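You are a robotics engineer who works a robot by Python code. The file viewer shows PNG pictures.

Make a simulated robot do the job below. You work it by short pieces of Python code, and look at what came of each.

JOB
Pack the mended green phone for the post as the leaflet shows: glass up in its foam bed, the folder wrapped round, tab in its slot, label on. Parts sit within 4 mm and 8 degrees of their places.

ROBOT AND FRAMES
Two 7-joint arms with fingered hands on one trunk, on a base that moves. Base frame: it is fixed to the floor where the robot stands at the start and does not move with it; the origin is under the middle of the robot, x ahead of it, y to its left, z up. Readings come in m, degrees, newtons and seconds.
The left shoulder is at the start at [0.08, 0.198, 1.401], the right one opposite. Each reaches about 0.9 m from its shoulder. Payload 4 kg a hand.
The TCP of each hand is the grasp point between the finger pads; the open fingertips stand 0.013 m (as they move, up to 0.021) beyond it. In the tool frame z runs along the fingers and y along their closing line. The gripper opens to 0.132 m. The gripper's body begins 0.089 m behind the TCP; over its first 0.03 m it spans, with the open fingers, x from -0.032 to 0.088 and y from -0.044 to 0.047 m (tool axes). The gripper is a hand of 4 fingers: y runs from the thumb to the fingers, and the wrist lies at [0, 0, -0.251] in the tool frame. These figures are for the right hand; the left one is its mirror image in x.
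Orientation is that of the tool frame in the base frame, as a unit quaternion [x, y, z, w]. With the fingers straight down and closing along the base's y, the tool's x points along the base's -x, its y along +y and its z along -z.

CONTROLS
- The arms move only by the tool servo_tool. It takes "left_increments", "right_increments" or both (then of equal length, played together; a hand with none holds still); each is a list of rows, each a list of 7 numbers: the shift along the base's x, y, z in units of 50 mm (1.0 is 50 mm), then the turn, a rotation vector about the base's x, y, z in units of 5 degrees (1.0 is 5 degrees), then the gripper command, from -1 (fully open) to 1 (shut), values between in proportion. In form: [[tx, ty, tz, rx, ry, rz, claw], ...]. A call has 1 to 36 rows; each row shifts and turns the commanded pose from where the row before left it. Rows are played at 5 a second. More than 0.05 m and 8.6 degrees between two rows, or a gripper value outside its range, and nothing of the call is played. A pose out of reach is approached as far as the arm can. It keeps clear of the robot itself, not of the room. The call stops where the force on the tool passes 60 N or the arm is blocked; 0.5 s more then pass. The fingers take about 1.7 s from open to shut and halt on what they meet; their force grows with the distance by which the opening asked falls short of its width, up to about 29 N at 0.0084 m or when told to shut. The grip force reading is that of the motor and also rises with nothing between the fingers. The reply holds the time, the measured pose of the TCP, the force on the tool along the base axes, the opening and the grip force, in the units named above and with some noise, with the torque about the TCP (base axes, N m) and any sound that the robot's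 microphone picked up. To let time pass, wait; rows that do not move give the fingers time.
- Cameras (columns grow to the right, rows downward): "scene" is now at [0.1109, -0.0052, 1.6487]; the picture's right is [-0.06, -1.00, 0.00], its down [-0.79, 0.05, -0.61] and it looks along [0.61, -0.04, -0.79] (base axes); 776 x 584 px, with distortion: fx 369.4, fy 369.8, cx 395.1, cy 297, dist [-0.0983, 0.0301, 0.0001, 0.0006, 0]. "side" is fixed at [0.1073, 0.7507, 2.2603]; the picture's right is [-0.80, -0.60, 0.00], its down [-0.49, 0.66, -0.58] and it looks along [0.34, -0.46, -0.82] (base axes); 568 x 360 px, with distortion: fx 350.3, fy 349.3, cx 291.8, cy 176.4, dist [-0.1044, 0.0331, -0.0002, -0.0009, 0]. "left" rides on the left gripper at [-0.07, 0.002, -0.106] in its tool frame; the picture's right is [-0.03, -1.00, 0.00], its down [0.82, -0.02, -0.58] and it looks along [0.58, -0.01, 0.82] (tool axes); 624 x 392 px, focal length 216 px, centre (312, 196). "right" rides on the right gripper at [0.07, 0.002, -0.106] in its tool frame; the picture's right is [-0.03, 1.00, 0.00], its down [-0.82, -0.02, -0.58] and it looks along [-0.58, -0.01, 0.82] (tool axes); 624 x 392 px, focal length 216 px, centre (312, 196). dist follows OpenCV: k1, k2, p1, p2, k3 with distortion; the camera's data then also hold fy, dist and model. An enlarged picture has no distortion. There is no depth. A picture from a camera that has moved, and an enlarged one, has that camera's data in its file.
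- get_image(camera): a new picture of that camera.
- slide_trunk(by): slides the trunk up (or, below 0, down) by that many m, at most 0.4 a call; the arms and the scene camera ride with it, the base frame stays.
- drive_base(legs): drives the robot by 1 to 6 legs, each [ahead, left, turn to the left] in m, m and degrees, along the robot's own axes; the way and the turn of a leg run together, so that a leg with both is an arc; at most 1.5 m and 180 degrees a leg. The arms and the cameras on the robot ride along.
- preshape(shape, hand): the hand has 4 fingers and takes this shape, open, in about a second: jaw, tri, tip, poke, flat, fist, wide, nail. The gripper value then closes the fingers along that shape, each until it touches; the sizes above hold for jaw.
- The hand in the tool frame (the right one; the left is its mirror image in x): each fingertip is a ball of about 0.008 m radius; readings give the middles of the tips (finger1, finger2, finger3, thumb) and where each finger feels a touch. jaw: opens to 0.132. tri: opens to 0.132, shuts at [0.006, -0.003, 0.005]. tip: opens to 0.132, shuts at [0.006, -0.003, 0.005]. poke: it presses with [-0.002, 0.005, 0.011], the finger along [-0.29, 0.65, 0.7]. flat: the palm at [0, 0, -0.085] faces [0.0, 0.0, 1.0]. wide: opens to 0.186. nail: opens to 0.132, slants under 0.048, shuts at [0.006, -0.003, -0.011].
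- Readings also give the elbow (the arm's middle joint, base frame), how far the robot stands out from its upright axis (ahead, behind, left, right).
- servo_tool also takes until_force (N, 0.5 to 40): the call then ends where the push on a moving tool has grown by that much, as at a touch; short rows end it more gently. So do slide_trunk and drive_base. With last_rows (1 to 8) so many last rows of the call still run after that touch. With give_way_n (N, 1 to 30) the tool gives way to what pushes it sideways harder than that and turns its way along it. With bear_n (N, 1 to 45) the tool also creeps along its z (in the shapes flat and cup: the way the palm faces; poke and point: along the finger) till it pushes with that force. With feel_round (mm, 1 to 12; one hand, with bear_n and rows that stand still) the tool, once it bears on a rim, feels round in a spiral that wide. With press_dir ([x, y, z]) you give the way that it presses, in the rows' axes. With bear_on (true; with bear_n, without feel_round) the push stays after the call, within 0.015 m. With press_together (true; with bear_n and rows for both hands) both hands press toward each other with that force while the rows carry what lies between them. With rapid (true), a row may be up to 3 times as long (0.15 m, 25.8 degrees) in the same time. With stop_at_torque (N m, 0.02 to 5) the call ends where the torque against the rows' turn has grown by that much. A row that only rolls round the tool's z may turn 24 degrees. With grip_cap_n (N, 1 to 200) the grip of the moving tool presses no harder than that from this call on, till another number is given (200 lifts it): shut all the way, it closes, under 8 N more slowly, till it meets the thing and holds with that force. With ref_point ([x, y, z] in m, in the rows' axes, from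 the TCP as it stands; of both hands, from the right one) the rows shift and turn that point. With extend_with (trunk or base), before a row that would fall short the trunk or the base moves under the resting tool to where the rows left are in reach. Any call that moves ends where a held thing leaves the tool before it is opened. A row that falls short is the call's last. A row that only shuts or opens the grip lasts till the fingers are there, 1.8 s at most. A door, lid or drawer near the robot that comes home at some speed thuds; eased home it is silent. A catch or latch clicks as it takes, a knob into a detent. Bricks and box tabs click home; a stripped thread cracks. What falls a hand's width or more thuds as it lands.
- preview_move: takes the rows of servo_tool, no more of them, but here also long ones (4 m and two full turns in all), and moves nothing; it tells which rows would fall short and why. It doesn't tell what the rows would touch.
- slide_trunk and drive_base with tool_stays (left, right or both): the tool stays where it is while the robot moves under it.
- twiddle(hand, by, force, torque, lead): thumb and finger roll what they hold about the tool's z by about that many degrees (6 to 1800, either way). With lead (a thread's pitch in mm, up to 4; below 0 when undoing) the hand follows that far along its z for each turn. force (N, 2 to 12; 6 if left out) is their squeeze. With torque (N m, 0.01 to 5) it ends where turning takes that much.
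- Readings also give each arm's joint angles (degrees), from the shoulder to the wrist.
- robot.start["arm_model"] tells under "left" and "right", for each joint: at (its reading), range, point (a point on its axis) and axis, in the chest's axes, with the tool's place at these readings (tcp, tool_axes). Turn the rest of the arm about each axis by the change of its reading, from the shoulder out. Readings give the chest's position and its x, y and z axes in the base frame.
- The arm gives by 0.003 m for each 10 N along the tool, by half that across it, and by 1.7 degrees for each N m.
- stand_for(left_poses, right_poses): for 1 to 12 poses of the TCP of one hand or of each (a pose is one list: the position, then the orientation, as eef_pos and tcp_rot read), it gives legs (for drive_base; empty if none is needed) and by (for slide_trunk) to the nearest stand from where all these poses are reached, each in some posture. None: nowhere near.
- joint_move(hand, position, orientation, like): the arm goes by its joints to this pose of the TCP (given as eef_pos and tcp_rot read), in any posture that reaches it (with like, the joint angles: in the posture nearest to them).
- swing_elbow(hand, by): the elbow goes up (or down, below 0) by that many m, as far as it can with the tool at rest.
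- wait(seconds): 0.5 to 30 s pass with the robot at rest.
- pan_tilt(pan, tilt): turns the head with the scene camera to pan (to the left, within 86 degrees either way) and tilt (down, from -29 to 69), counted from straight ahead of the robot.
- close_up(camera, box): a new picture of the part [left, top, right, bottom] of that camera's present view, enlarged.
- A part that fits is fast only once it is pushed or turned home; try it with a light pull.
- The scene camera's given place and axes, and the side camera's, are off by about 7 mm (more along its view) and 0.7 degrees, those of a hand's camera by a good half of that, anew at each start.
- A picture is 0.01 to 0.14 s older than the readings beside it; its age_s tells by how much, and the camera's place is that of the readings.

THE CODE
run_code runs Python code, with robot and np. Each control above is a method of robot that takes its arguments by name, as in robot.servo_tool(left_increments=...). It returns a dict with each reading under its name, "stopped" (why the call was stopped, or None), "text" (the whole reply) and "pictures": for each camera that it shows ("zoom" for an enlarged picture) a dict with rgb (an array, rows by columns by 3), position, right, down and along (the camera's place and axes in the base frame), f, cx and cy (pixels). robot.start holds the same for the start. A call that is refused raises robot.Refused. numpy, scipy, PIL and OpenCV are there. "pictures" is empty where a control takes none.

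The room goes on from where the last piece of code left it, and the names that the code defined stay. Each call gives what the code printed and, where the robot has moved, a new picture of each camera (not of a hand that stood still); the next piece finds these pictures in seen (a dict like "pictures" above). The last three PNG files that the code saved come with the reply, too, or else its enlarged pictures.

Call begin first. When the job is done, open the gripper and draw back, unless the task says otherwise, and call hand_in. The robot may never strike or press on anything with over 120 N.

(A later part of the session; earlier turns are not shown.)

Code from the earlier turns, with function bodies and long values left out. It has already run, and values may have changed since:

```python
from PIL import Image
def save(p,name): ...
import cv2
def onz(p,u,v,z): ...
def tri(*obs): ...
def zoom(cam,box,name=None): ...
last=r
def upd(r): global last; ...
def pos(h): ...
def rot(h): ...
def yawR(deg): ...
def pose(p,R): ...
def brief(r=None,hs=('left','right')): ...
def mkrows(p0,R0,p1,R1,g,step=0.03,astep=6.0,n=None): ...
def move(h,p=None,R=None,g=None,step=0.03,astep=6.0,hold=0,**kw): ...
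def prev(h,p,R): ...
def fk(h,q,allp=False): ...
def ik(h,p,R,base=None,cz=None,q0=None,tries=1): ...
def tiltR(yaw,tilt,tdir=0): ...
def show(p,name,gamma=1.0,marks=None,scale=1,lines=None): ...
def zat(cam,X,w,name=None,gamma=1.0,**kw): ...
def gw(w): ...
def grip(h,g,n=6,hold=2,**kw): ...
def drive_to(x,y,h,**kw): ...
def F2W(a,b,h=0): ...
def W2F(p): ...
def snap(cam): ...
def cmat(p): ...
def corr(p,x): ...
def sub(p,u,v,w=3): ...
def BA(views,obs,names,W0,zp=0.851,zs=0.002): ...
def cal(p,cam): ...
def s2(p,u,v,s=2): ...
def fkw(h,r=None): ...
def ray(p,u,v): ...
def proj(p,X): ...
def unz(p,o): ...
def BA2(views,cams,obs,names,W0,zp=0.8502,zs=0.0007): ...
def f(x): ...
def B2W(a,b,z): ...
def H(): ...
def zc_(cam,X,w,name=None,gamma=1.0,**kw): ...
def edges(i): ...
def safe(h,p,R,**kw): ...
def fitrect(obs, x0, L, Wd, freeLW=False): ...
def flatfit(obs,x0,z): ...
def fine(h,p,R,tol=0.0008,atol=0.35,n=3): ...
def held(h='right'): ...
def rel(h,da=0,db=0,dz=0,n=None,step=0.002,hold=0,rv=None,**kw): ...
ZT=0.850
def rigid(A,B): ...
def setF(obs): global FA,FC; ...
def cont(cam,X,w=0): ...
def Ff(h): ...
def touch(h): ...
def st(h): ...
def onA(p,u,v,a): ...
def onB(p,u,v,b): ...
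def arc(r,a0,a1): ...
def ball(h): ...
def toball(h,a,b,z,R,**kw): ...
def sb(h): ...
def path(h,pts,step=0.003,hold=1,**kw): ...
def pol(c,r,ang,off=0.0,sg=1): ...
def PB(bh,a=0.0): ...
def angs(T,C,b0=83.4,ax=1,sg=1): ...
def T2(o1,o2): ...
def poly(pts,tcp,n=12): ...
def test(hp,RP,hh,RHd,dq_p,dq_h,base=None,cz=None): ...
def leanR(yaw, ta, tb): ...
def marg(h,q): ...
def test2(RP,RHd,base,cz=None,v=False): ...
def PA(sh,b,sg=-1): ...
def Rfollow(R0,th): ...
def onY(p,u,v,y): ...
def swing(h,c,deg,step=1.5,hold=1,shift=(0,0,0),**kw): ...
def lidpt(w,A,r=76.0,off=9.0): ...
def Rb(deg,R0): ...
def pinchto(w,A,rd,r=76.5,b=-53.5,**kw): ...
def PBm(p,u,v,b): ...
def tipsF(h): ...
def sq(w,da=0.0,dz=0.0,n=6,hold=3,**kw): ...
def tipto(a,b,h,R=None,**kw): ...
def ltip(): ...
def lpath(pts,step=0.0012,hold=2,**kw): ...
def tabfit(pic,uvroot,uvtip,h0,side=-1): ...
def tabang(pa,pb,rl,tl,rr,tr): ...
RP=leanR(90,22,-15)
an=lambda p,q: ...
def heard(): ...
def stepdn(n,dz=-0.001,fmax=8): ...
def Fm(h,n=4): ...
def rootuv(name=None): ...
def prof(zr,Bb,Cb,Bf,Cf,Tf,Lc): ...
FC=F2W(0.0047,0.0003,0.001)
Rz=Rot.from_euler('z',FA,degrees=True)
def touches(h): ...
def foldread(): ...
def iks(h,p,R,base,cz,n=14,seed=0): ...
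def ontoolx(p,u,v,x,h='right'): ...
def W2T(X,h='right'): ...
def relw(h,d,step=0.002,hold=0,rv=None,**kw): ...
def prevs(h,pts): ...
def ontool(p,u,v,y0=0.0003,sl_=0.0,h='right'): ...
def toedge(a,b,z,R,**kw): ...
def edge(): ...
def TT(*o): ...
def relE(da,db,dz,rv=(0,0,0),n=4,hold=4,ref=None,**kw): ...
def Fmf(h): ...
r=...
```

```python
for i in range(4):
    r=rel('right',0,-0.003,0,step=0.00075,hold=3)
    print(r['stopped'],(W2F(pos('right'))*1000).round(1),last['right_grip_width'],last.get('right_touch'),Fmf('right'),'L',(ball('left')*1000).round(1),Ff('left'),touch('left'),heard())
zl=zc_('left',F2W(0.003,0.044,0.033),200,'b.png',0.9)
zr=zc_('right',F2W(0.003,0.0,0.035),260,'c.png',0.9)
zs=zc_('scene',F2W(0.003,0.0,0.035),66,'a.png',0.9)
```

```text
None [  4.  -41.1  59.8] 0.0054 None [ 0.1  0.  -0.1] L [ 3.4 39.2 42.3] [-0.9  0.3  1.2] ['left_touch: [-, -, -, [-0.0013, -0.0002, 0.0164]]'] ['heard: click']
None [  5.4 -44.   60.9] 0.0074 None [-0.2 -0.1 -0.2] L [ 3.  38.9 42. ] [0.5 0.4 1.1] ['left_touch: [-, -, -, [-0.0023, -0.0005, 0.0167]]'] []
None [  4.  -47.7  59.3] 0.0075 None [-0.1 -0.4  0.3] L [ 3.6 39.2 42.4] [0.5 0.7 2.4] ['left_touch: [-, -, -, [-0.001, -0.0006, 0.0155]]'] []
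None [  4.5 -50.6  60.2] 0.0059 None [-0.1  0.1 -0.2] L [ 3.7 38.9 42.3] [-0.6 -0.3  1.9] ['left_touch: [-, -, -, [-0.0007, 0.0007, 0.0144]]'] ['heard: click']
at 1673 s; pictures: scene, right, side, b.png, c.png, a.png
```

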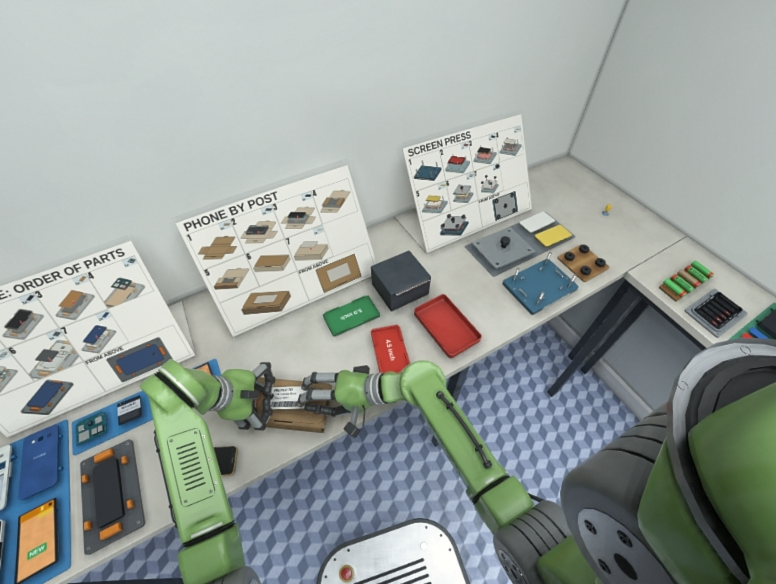

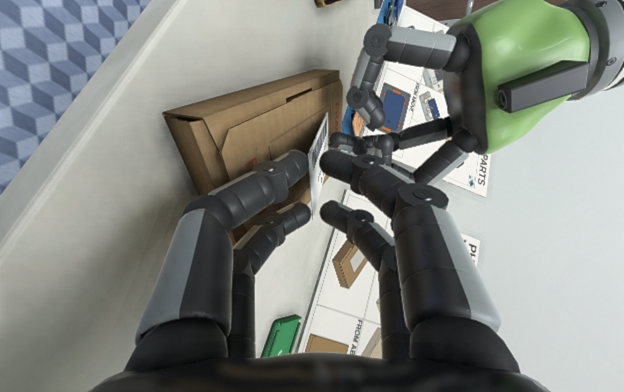

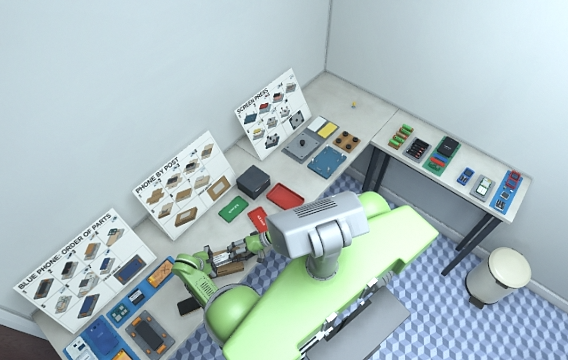

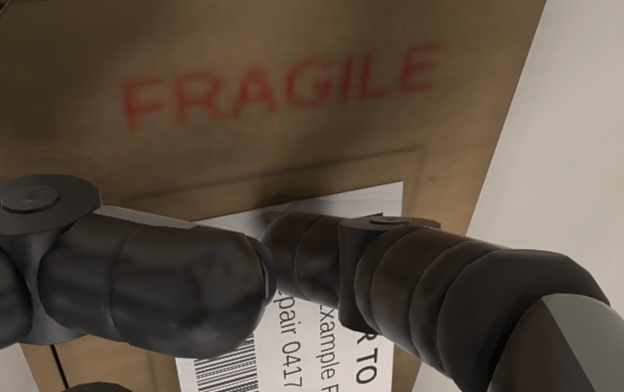

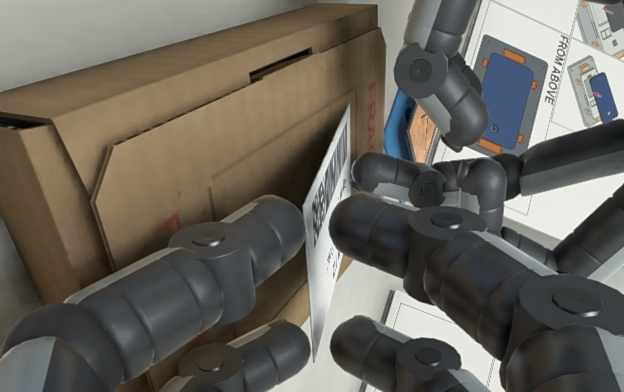

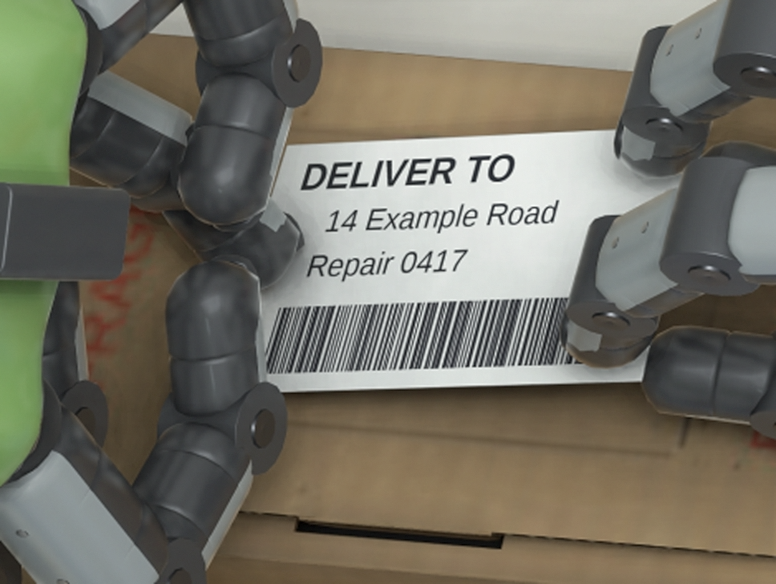

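```python
def onF(p,u,v,h): return (W2F(onz(p,u,v,ZT+h/1000))*1000).round(1)
print('BL lab',onF(zl,402,181,30.0),'frm',onF(zl,421,148,29.3))
print('FR lab',TT((zs,641,382),(zr,303,188)))
print('frm FR',TT((zs,683,451),(zr,213,186)), onF(zs,683,451,31))
zl2=zc_('left',F2W(0.012,0.042,0.031),90,'b.png',0.7)
zr2=zc_('right',F2W(-0.02,-0.045,0.05),110,'c.png',0.8)
print(tipsF('right'))
```

```text
BL lab [29.5 40.  30. ] frm [32.5 47.1 29.3]
FR lab (array([-22.3, -45.5,  54.5]), [0.0024, 0.0024])
frm FR (array([-24.4, -50.5,  32.1]), [0.0002, 0.0002]) [-23.7 -50.2  31. ]
[[-13.7 -40.2  68.1]
 [ 22.5 -41.9  66.5]
 [ 22.7 -52.   47.8]
 [-13.8 -50.5  48.4]]
at 1673 s; pictures: b.png, c.png
```

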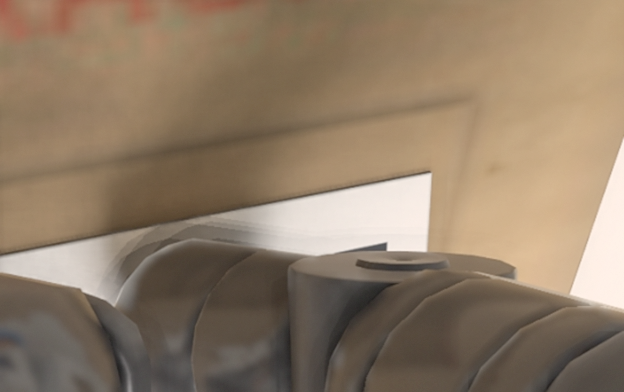

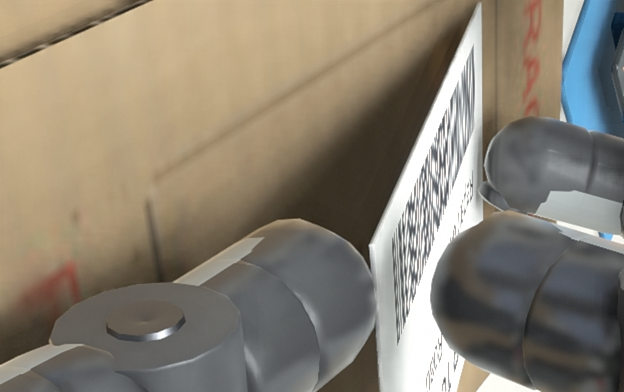

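```python
for i in range(5):
    rel('left',0,0,0.001,step=0.002,hold=3)
    print(i,(ball('left')*1000).round(1),Fmf('left'),bool(touch('left')),heard())
    if not touch('left') and i>=2: break
rel('left',0,0,0.002,step=0.002,hold=2)
zl=zc_('left',F2W(0.008,0.042,0.031),130,'a.png',0.7)
r=rel('right',0,0.0035,0,step=0.0009,hold=3)
print(r['stopped'],(W2F(pos('right'))*1000).round(1),last['right_grip_width'],heard())
zl2=zc_('left',F2W(0.008,0.042,0.031),130,'b.png',0.7)
zr2=zc_('right',F2W(-0.02,-0.045,0.05),110,'c.png',0.8)
```

```text
0 [ 2.7 39.4 42.9] [-0.2  0.   0.8] True ['heard: click']
1 [ 2.5 38.4 42.6] [ 0.2 -0.1 -0.2] False []
2 [ 2.5 38.4 42.6] [ 0.2 -0.1 -0.1] False []
None [  4.4 -47.   60.6] 0.0054 []
at 1678 s; pictures: scene, left, side, a.png, b.png, c.png
```

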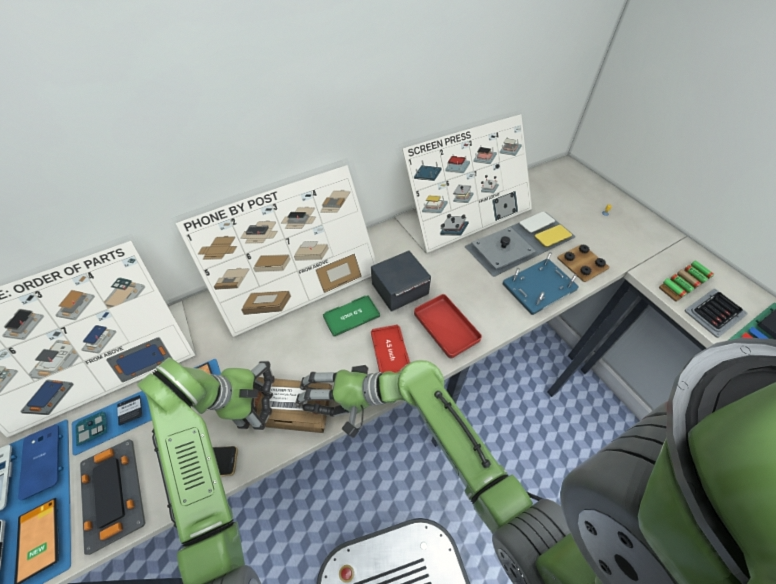

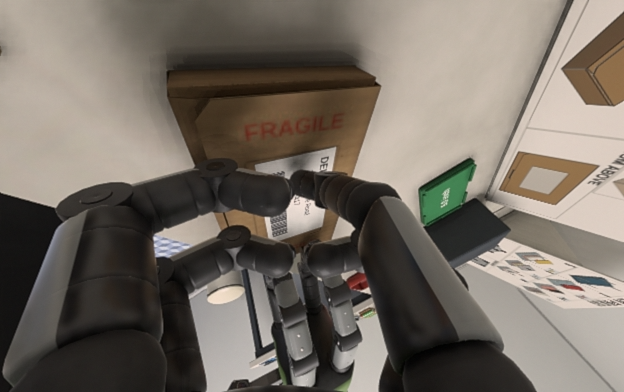

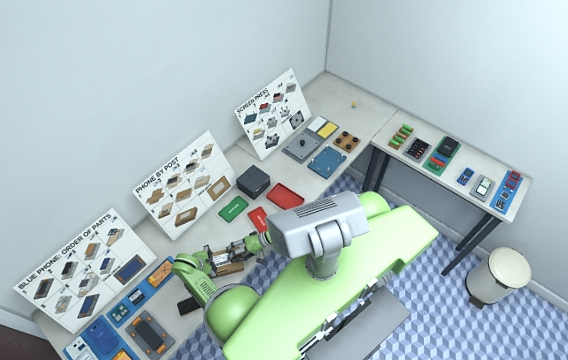

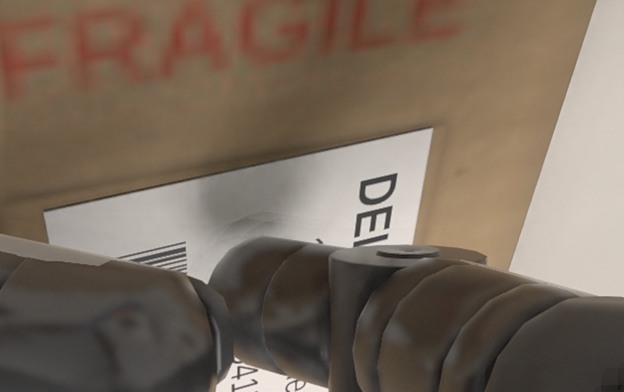

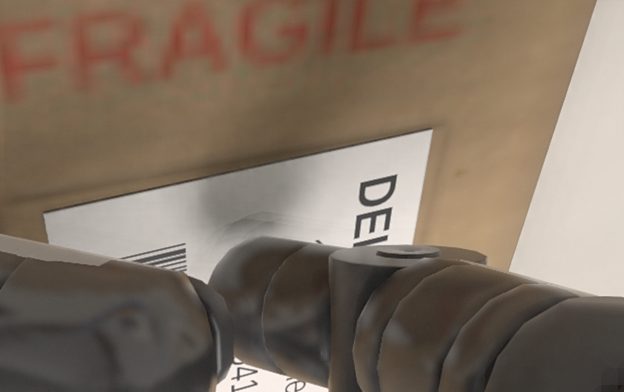

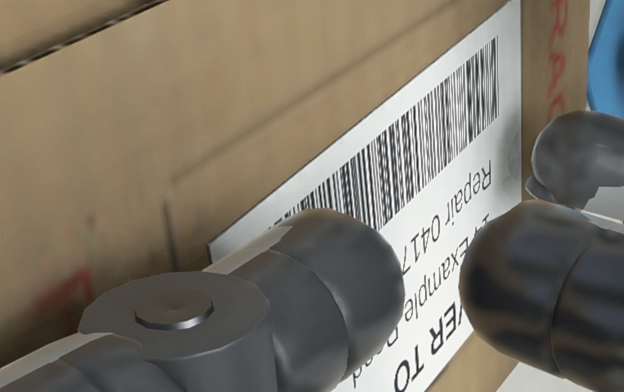

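```python
rel('right',0,-0.01,0.02,step=0.004)
rel('right',0,-0.06,0.03,step=0.01)
rel('left',0,0,0.02,step=0.005)
toball('left',-0.005,0.10,0.13,RP,step=0.015,hold=3)
zs=zc_('scene',F2W(0.003,0.0,0.032),66,'a.png',0.9)
zl=zc_('left',F2W(0.003,0.044,0.033),110,'b.png',0.9)
zr=zc_('right',F2W(0.003,0.0,0.032),170,'c.png',0.9)
```

```text
at 1684 s; pictures: scene, right, left, side, a.png, b.png, c.png
```

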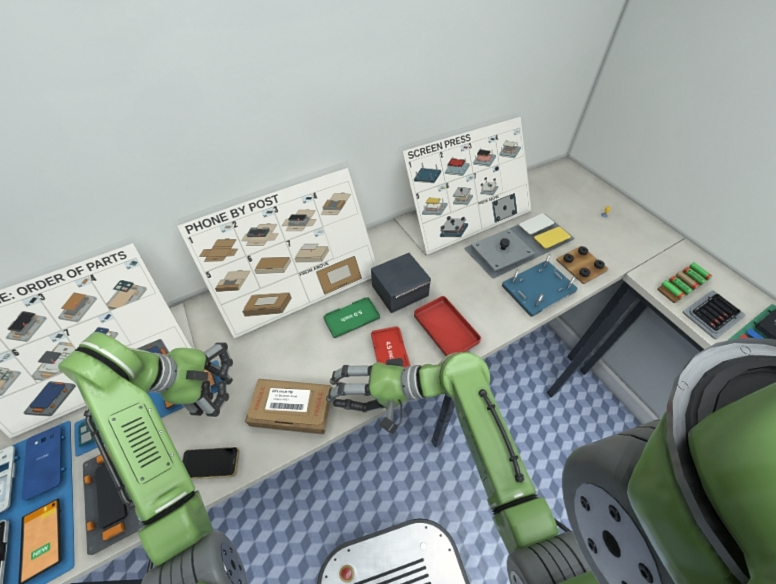

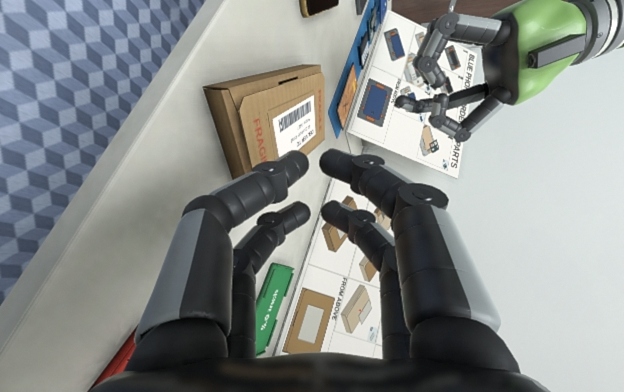

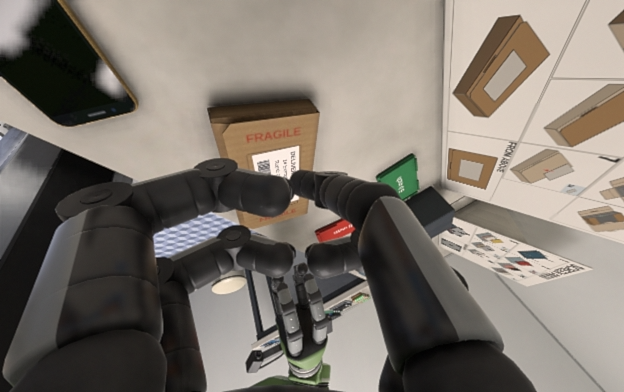

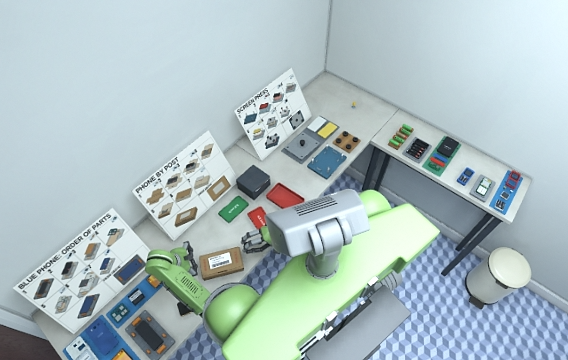

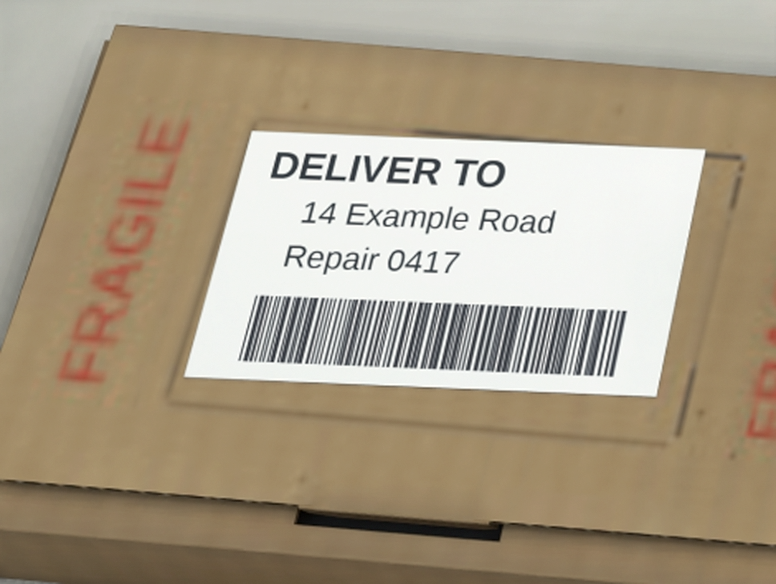

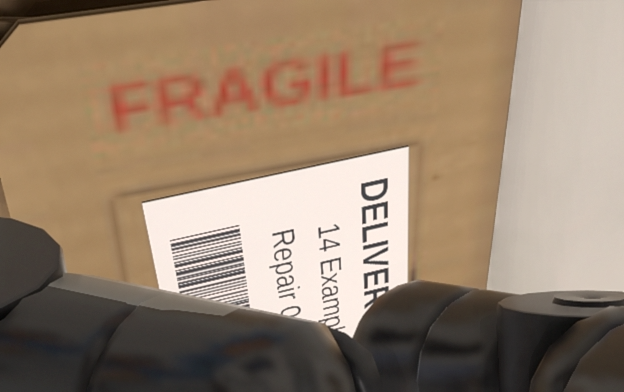

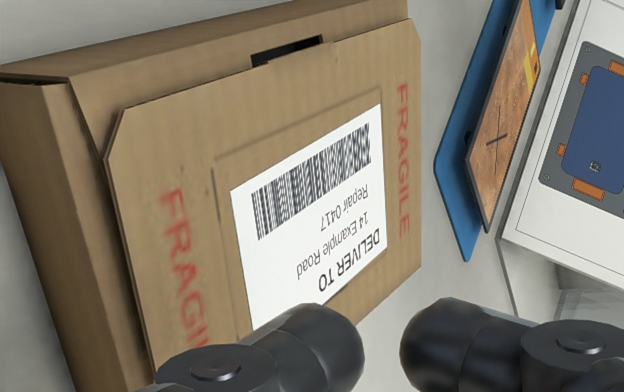

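```python
def onlid(p,u,v,dh=0.0):
    h=31.0
    for i in range(4):
        X=W2F(onz(p,u,v,ZT+h/1000))*1000; h=31.0-(X[0]-4)*0.035+dh
    return X
def rep(zs,lab,frm,dh=0.7):
    L=np.array([onlid(zs,*q,dh=dh) for q in lab]); Fq=np.array([onlid(zs,*q) for q in frm])
    def ang(Q):
        d=(Q[0]+Q[3]-Q[1]-Q[2])/2; return np.degrees(np.arctan2(-d[0],d[1]))
    print('label',L.round(1).tolist(),'centre',L.mean(0).round(1),'ang %.1f'%ang(L))
    print('frame',Fq.round(1).tolist(),'centre',Fq.mean(0).round(1),'ang %.1f'%ang(Fq))
    print('offset',(L.mean(0)-Fq.mean(0))[:2].round(1),'turn %.1f'%(ang(L)-ang(Fq)))
    return L,Fq
L,Fq=rep(zs,[(252,130),(706,149),(657,397),(184.5,377)],[(256,120),(743,158),(678,442),(169,401)])
for nm,s,l in (('labBL',(252,130),(408.5,146.5)),('labFL',(184.5,377),(142,202)),('frBL',(256,120),(419,141)),('frFL',(169,401),(115,196))):
    print(nm,TT((zs,*s),(zl,*l)))
print('labFR',TT((zs,657,397),(zr,230.5,190.5)),'frFR',TT((zs,678,442),(zr,211,160)))
```

```text
label [[30.2, 48.3, 30.8], [34.3, -41.6, 30.6], [-15.8, -44.2, 32.4], [-20.0, 45.6, 32.5]] centre [ 7.1  2.  31.6] ang 2.7
frame [[32.6, 48.4, 30.0], [33.4, -49.1, 30.0], [-23.8, -50.1, 32.0], [-24.6, 47.3, 32.0]] centre [ 4.4 -0.8 31. ] ang 0.5
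offset [2.7 2.9] turn 2.2
labBL (array([29.8, 48.4, 30.4]), [0.0005, 0.0005])
labFL (array([-20. ,  46. ,  31.7]), [0.0003, 0.0003])
frBL (array([32.2, 48.6, 29.5]), [0.0005, 0.0005])
frFL (array([-24.5,  47.7,  31.1]), [0.0001, 0.0001])
labFR (array([-16.2, -44.2,  32.4]), [0.0004, 0.0004]) frFR (array([-24.8, -50.3,  32.7]), [0.0008, 0.0008])
at 1684 s; pictures: none, as the robot has not moved
```

```python
toball('left',0.0076,0.055,0.065,RP,step=0.012)
toball('left',0.0076,0.055,0.0445,RP,step=0.004,hold=4)
print((ball('left')*1000).round(1),Fmf('left'),touch('left'))
def feel(n=12,dz=-0.0004,f=0.7):
    for i in range(n):
        rel('left',0,0,dz,step=0.002,hold=5)
        print(i,(ball('left')*1000).round(1),Fmf('left'),touch('left'),heard())
        if touch('left') or Fmf('left')[2]>f: break
feel()
zl=zc_('left',F2W(0.006,0.047,0.031),150,'a.png',0.7)
zr=zc_('right',F2W(0.008,0.047,0.034),60,'b.png',0.8)
```

```text
[ 7.6 55.9 46.3] [-0.1  0.1  0.1] []
0 [ 7.7 56.1 45.2] [ 0.2  0.2 -0.2] [] []
1 [ 7.6 56.1 45.3] [ 0.2 -0.2  0.2] [] []
2 [ 6.8 55.9 44.5] [ 0.   0.3 -0.1] [] []
3 [ 6.8 55.9 44.5] [-0.   0.1  0.1] [] []
4 [ 9.2 55.8 43.7] [0.  0.2 0.1] [] []
5 [ 8.7 55.  43.8] [ 0. -0. -0.] [] []
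6 [ 8.7 55.  43.7] [ 0.3  0.3 -0.2] [] []
7 [ 8.3 55.3 41.9] [-0.2 -0.  -0.2] [] []
8 [ 8.2 55.3 42. ] [-0.1  0.1 -0. ] [] []
9 [ 8.  54.6 41.4] [-0.3 -0.   0.2] [] []
10 [ 8.2 55.8 40.9] [-0.1 -0.1  0.8] ['left_touch: [-, -, -, [-0.0008, -0.0001, 0.0153]]'] []
at 1702 s; pictures: scene, left, side, a.png, b.png
```

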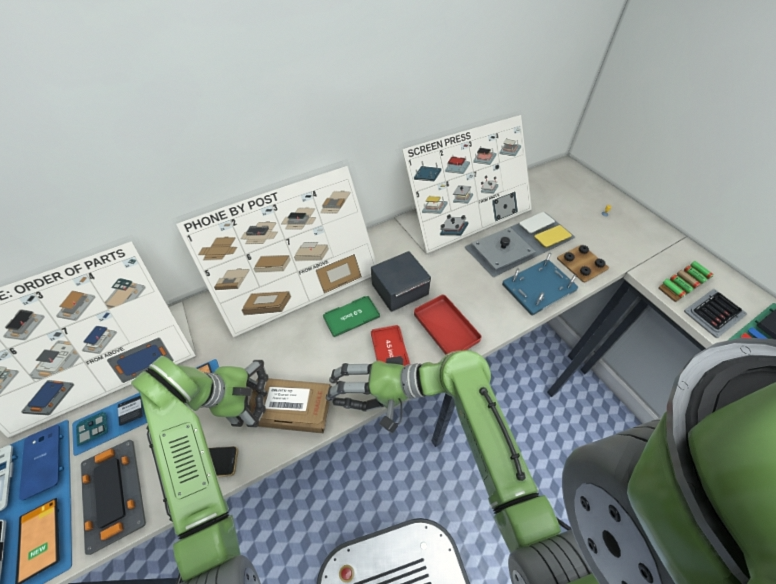

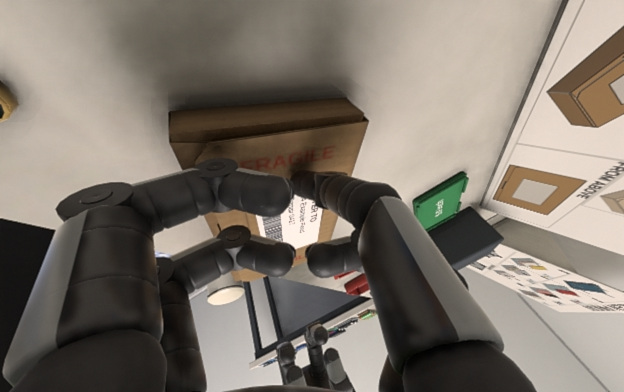

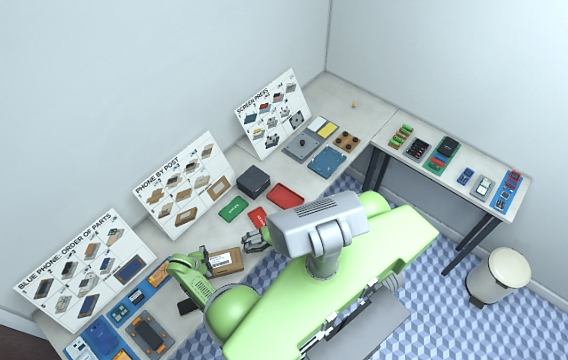

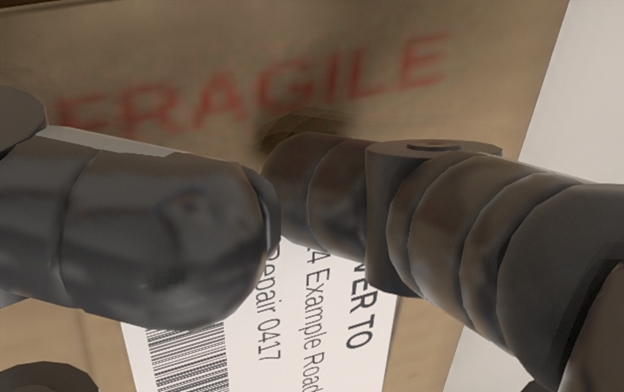

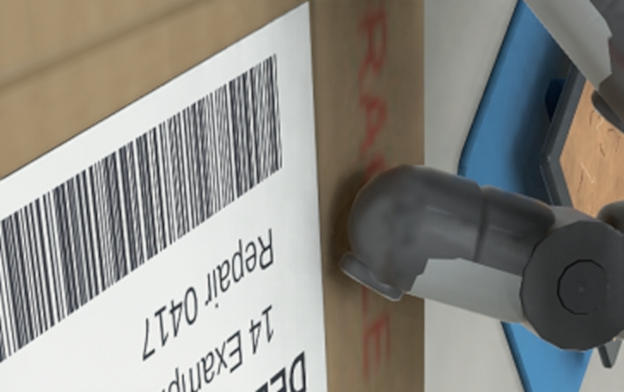

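```python
def rect(p,a0=-50,a1=55,b0=-90,b1=90,s=6,dh=0.0):
    aa=a1-(np.arange(int((a1-a0)*s))+0.5)/s; bb=b1-(np.arange(int((b1-b0)*s))+0.5)/s
    A,B=np.meshgrid(aa,bb,indexing='ij'); H=31.0-(A-4)*0.035+dh
    W=np.r_[FC[:2],ZT]+Rz.apply(np.c_[A.ravel(),B.ravel(),H.ravel()]/1000)
    uv=proj(p,W).astype(np.float32).reshape(*A.shape,2)
    return cv2.remap(np.asarray(p['rgb']),uv[...,0],uv[...,1],cv2.INTER_LINEAR),aa,bb
def meas(name=None,c=(0.003,-0.012),w=66):
    p=zc_('scene',F2W(c[0],c[1],0.032),w)
    im,aa,bb=rect(p); blue=im[...,2].astype(float); red=im[...,0].astype(float)
    def prof_b(ar):  # mean profile along b
        m=(aa>ar[0])&(aa<ar[1]); return blue[m].mean(0),red[m].mean(0)
    def prof_a(br):
        m=(bb>br[0])&(bb<br[1]); return blue[:,m].mean(1),red[:,m].mean(1)
    def edge_(x,y,lo,hi):
        m=(x>lo)&(x<hi); g=np.abs(np.gradient(y))[m]; xs=x[m]; k=g.argmax(); s_=slice(max(0,k-3),k+4); return (xs[s_]*g[s_]).sum()/g[s_].sum()
    def dark(x,y,lo,hi):
        m=(x>lo)&(x<hi); y=cv2.GaussianBlur(y[:,None],(1,0),0,sigmaY=2)[:,0]; return x[m][y[m].argmin()]
    o={}
    B_,R_=prof_b((-12,-2)); o['labR_f']=edge_(bb,B_,-54,-36); o['frR_f']=dark(bb,R_,-53,min(-47.5,o['labR_f']-1))
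    B_,R_=prof_b((18,26)); o['labR_b']=edge_(bb,B_,-54,-36); o['frR_b']=dark(bb,R_,-53,min(-46.5,o['labR_b']-1))
    B_,R_=prof_a((-38,-28)); o['labF_r']=edge_(aa,B_,-28,-14.5); o['frF_r']=dark(aa,R_,-28,min(-21,o['labF_r']-1)); o['labB_r']=edge_(aa,B_,26,40)
    B_,R_=prof_a((12,22)); o['labF_l']=edge_(aa,B_,-28,-16.5); o['frF_l']=dark(aa,R_,-28,min(-21,o['labF_l']-1))
    db=((o['labR_f']-o['frR_f'])+(o['labR_b']-o['frR_b']))/2-3.75
    gr,gl=o['labF_r']-o['frF_r'],o['labF_l']-o['frF_l']; turn=np.degrees((gr-gl)/50); da=gl+(gr-gl)*17/50-3.6
    print({k:round(float(v),1) for k,v in o.items()}); print('   offset a %.1f b %.1f turn %.1f'%(da,db,turn))
    if name: Image.fromarray(im).save(name)
    return p
meas('a.png')
rel('left',0,-0.004,0,step=0.001,hold=4); print((ball('left')*1000).round(1),Fmf('left'),touch('left'),heard())
meas()
rel('left',0,-0.002,0,step=0.001,hold=4); print((ball('left')*1000).round(1),Fmf('left'),touch('left'),heard())
meas('b.png')
zr=zc_('right',F2W(0.008,0.047,0.034),60,'c.png',0.8)
```

```text
{'labR_f': -43.3, 'frR_f': -49.4, 'labR_b': -41.9, 'frR_b': -49.2, 'labF_r': -15.8, 'frF_r': -24.4, 'labB_r': 34.3, 'labF_l': -18.2, 'frF_l': -24.6}
   offset a 3.6 b 3.0 turn 2.6
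[ 8.6 51.6 39.9] [-0.3  0.4  1.3] ['left_touch: [-, -, -, [-0.0007, -0.0007, 0.0155]]'] []
{'labR_f': -43.3, 'frR_f': -49.4, 'labR_b': -41.8, 'frR_b': -49.1, 'labF_r': -15.9, 'frF_r': -24.4, 'labB_r': 34.2, 'labF_l': -18.3, 'frF_l': -24.8}
   offset a 3.6 b 3.0 turn 2.4
[ 8.6 49.5 39.9] [ 0.1 -0.3  0.1] [] []
{'labR_f': -44.5, 'frR_f': -49.6, 'labR_b': -43.0, 'frR_b': -49.2, 'labF_r': -15.8, 'frF_r': -24.4, 'labB_r': 34.2, 'labF_l': -18.2, 'frF_l': -24.8}
   offset a 3.6 b 1.9 turn 2.4
at 1705 s; pictures: scene, left, side, a.png, b.png, c.png
```

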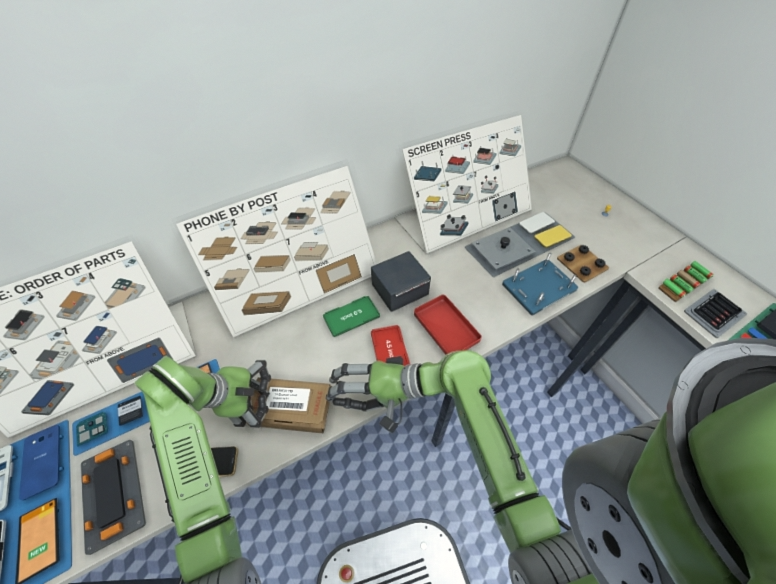

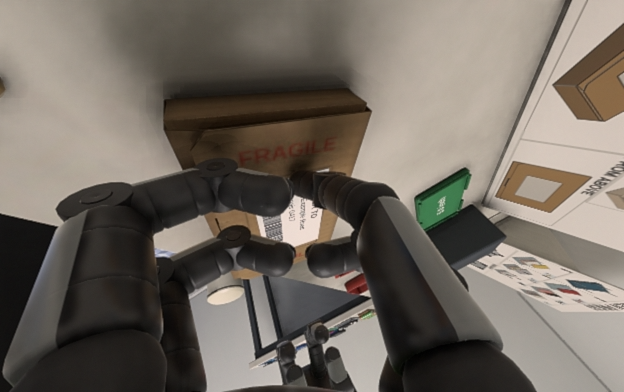

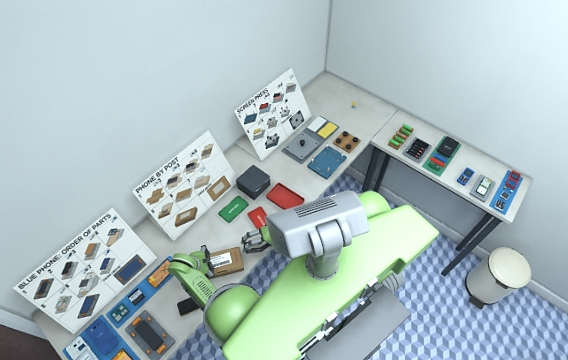

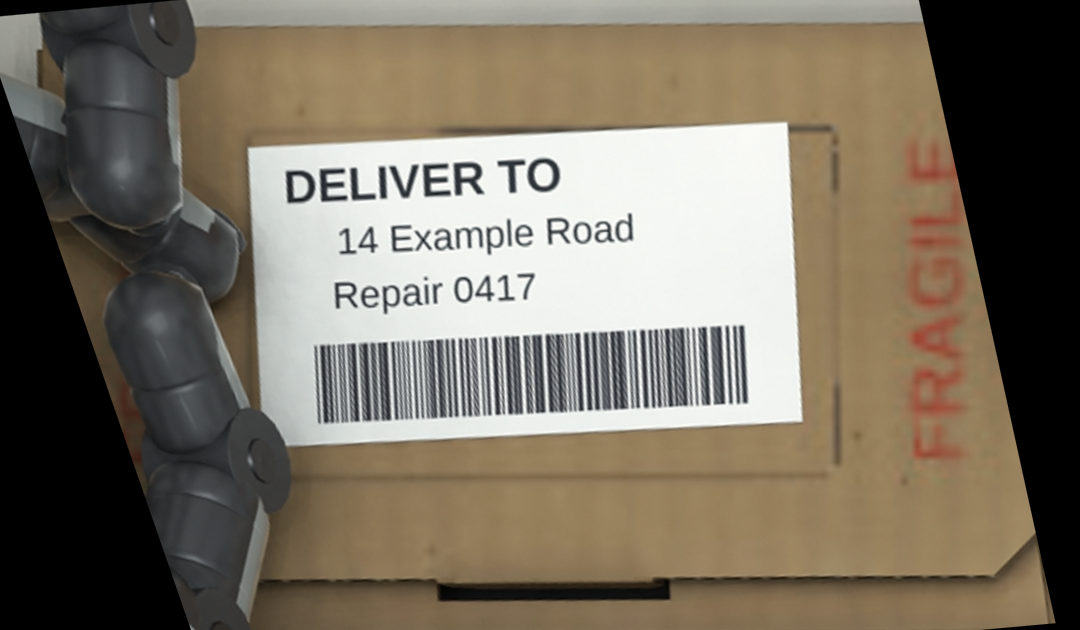

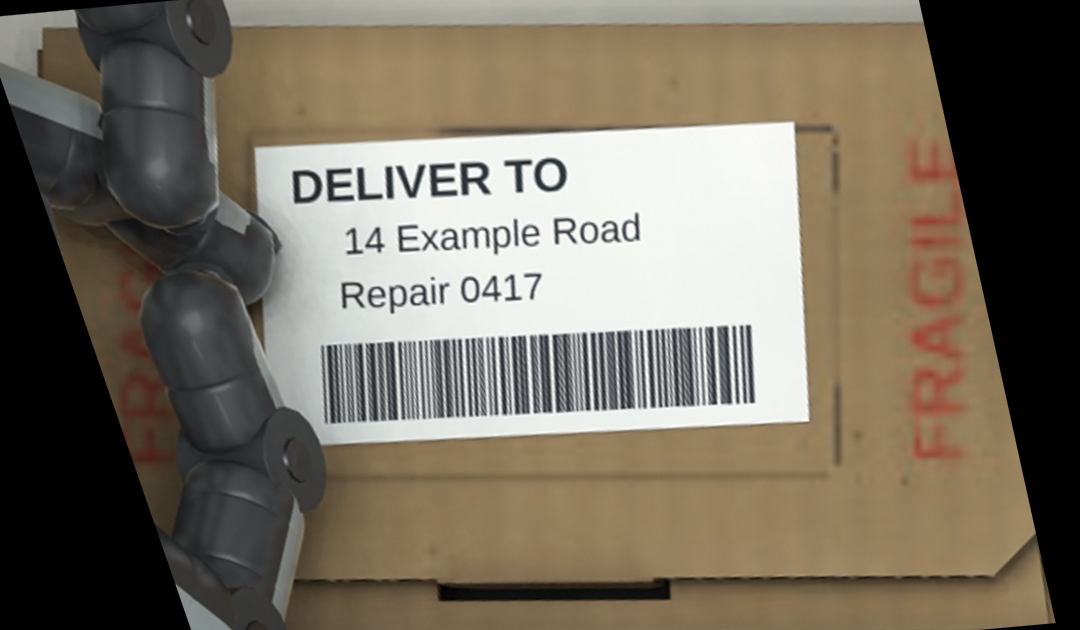

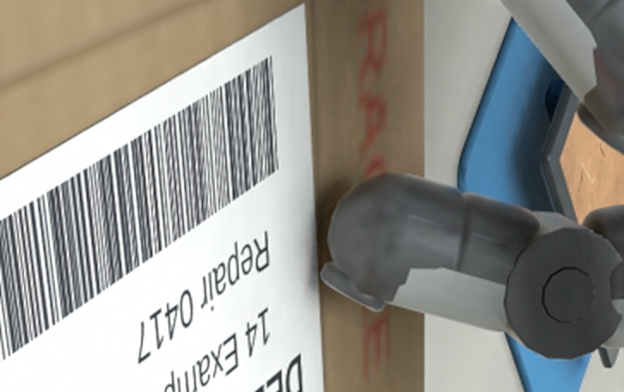

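```python
rel('left',0,-0.001,-0.0001,step=0.001,hold=4); print((ball('left')*1000).round(1),Fmf('left'),touch('left'),heard())
meas()
rel('left',0,-0.0008,0,step=0.001,hold=4); print((ball('left')*1000).round(1),Fmf('left'),touch('left'),heard())
meas('b.png')
```

```text
[ 8.5 49.2 40.3] [-0.1  0.5  1.7] ['left_touch: [-, -, -, [-0.0008, -0.0005, 0.0158]]'] []
{'labR_f': -44.6, 'frR_f': -49.4, 'labR_b': -43.1, 'frR_b': -49.1, 'labF_r': -15.8, 'frF_r': -24.4, 'labB_r': 34.3, 'labF_l': -18.2, 'frF_l': -24.8}
   offset a 3.6 b 1.6 turn 2.4
[ 7.4 47.3 40.4] [-0.2  0.4 -0.1] [] []
{'labR_f': -37.4, 'frR_f': -49.6, 'labR_b': -44.9, 'frR_b': -49.2, 'labF_r': -15.5, 'frF_r': -24.4, 'labB_r': 34.6, 'labF_l': -17.9, 'frF_l': -24.6}
   offset a 3.8 b 4.5 turn 2.6
at 1708 s; pictures: scene, side, b.png
```

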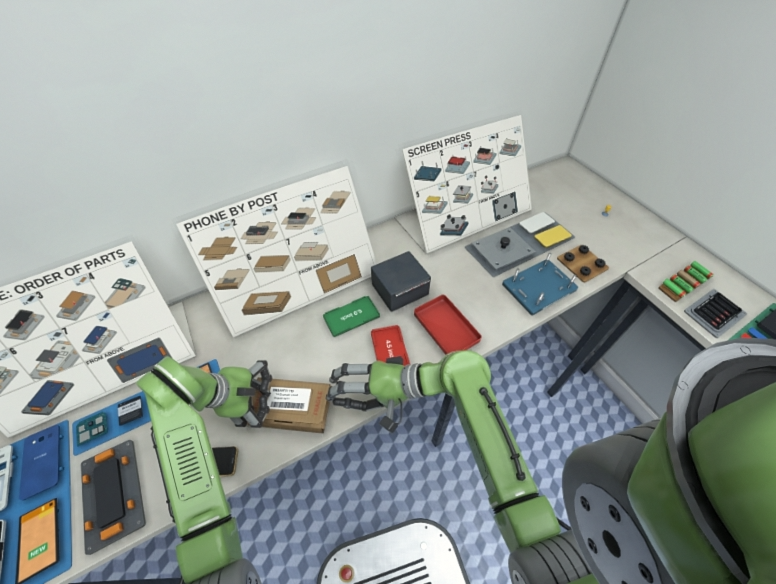

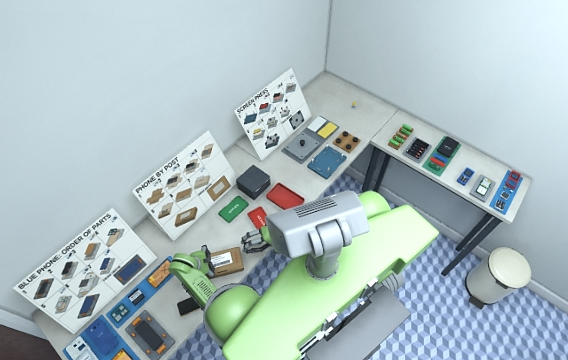

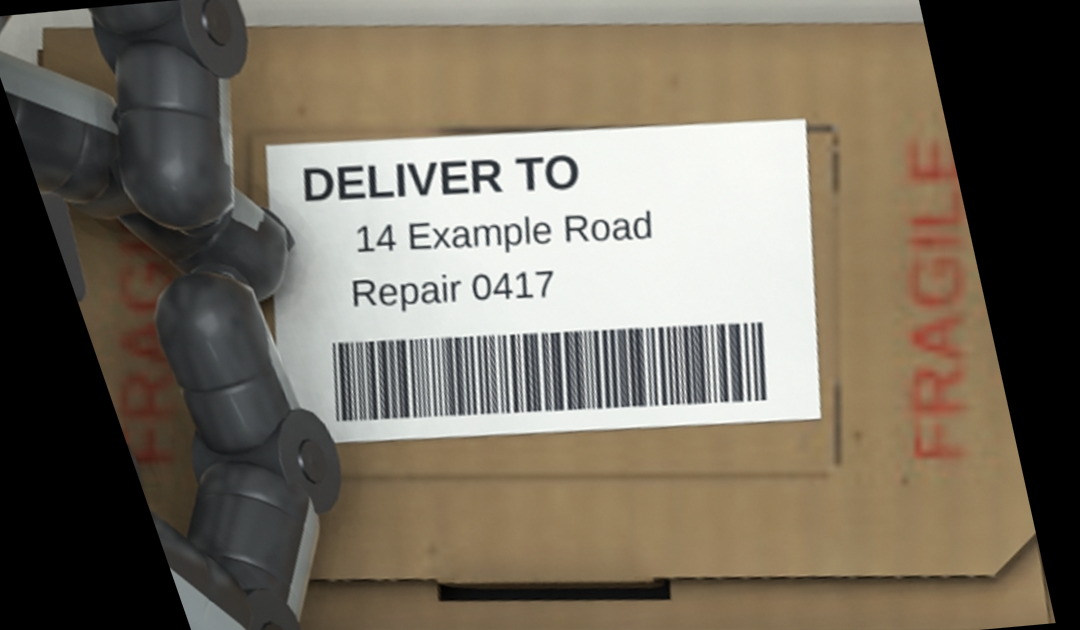

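```python
rel('left',0,0.002,0.001,step=0.001)
rel('left',0,0,0.008,step=0.003)
toball('left',0.036,-0.014,0.050,RP,step=0.008)
toball('left',0.036,-0.014,0.0425,RP,step=0.003,hold=4)
print((ball('left')*1000).round(1),Fmf('left'),touch('left'))
feel()
def rl(cam,name,c=(0.003,0.0),w=260,g=0.8):
    p=zc_(cam,F2W(c[0],c[1],0.032),w); im,aa,bb=rect(p)
    Image.fromarray((255*(im/255.)**g).astype(np.uint8)).save(name); return p
zl=rl('left','a.png',(0.003,0.02),330)
zr=zc_('right',F2W(0.02,-0.025,0.034),100,'b.png',0.8)
zs=rl('scene','c.png',(0.003,-0.012),66,1.0)
```

```text
[ 35.2 -14.1  41.7] [ 0.3 -0.3 -0.1] []
0 [ 35.1 -14.1  41.7] [-0.2 -0.1  0.1] [] []
1 [ 34.8 -13.4  40.3] [-0.   0.1  0.1] [] []
2 [ 34.7 -13.4  40.4] [0.1 0.1 0. ] [] []
3 [ 36.  -12.8  39.4] [ 0.1 -0.1 -0.1] [] []
4 [ 36.1 -12.7  39.4] [ 0.2 -0.3 -0. ] [] []
5 [ 36.2 -12.4  39.1] [0.3 0.1 0.9] ['left_touch: [-, -, -, [-0.0009, 0.0006, 0.0162]]'] []
at 1721 s; pictures: scene, left, side, a.png, b.png, c.png
```

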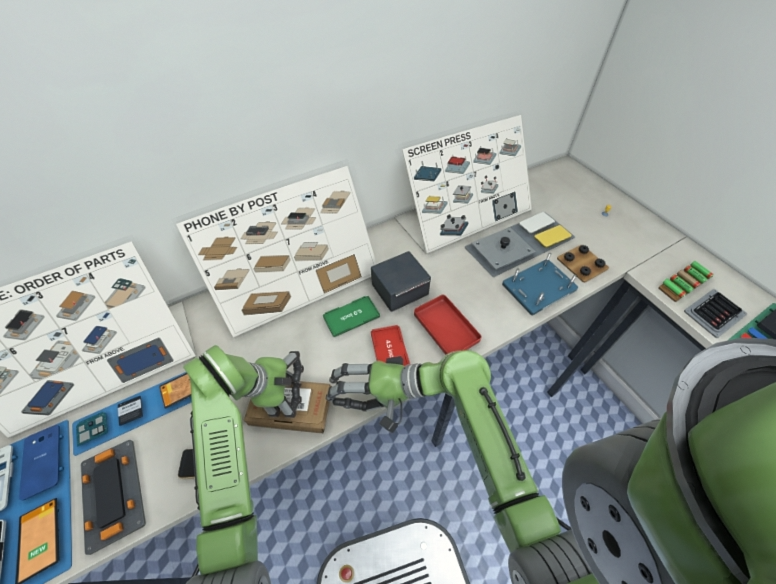

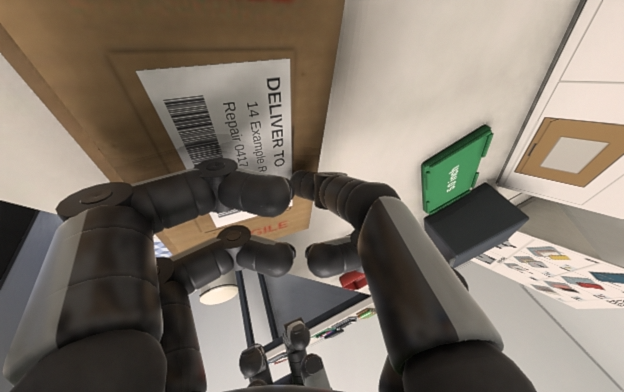

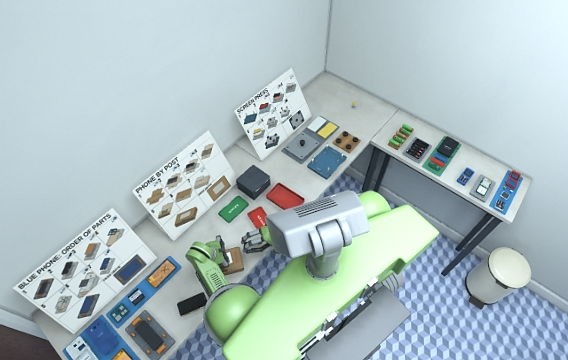

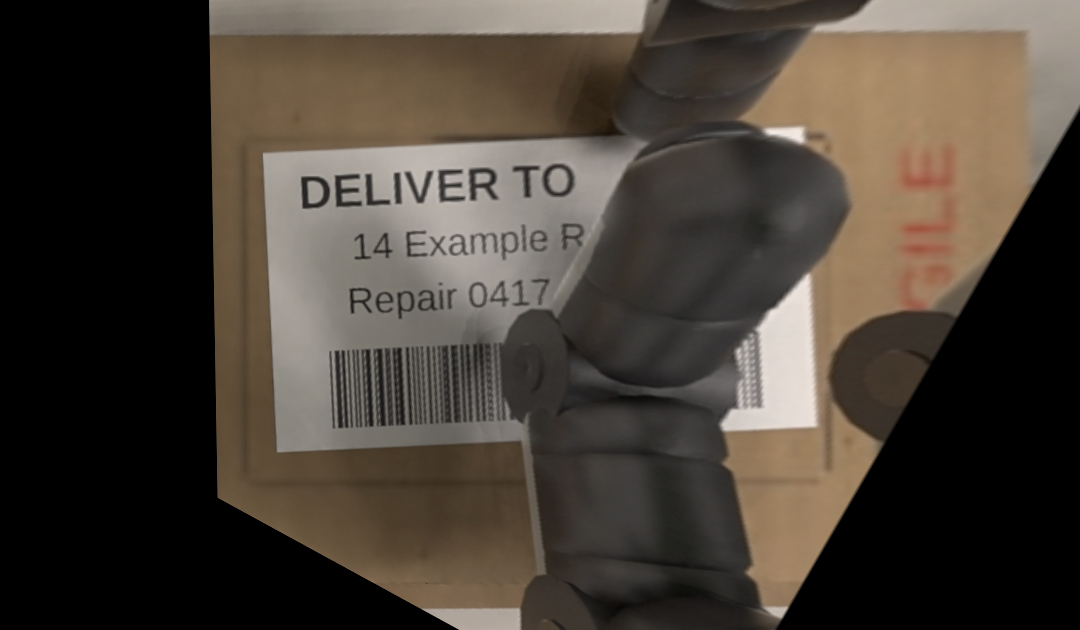

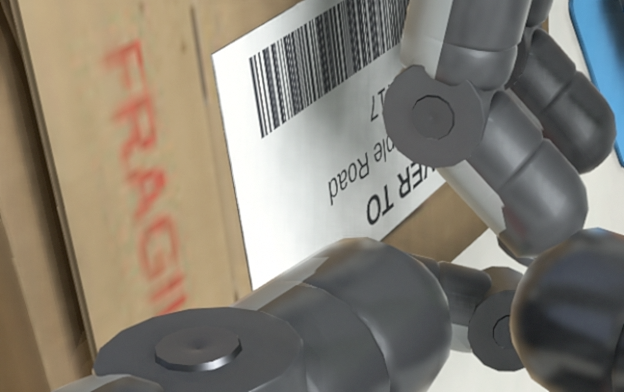

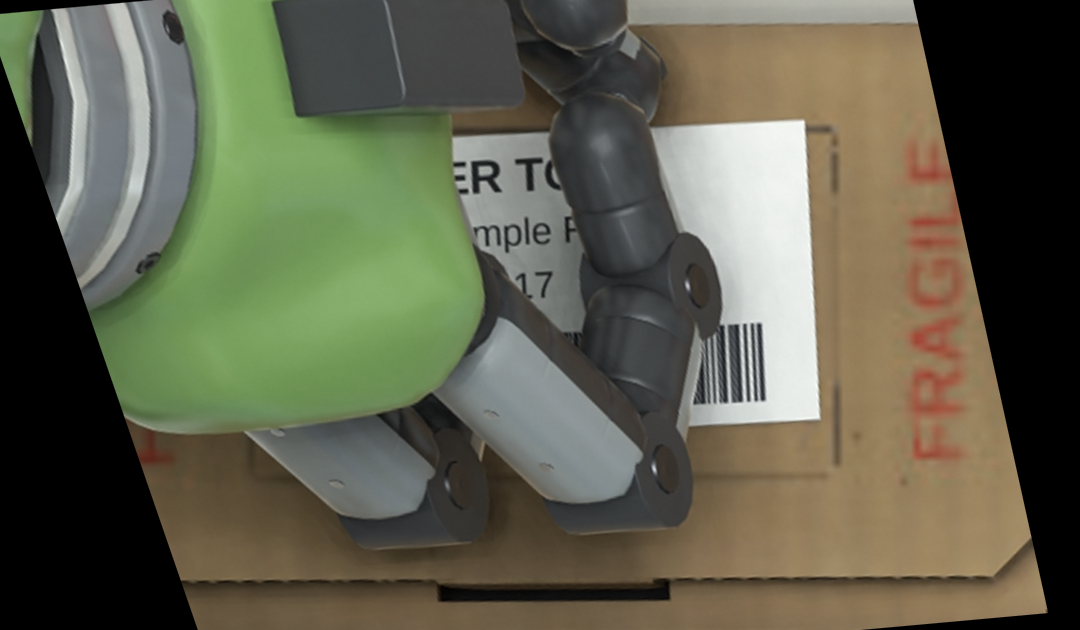

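```python
rel('left',-0.004,0,0.0002,step=0.001,hold=4); print((ball('left')*1000).round(1),Fmf('left'),touch('left'),heard())
zl=rl('left','a.png',(0.003,0.02),330)
rel('left',-0.003,0,0.0001,step=0.001,hold=4); print((ball('left')*1000).round(1),Fmf('left'),touch('left'),heard())
zl=rl('left','b.png',(0.003,0.02),330)
zs=rl('scene','c.png',(0.003,-0.012),66,1.0)
```

```text
[ 32.1 -13.2  40.5] [0.4 0.3 2.3] ['left_touch: [-, -, -, [-0.0009, -0.0008, 0.0163]]'] []
[ 29.4 -15.7  40.5] [ 1.3 -0.8  3. ] ['left_touch: [-, -, -, [-0.0013, -0.0003, 0.0152]]'] []
at 1725 s; pictures: scene, left, side, a.png, b.png, c.png
```

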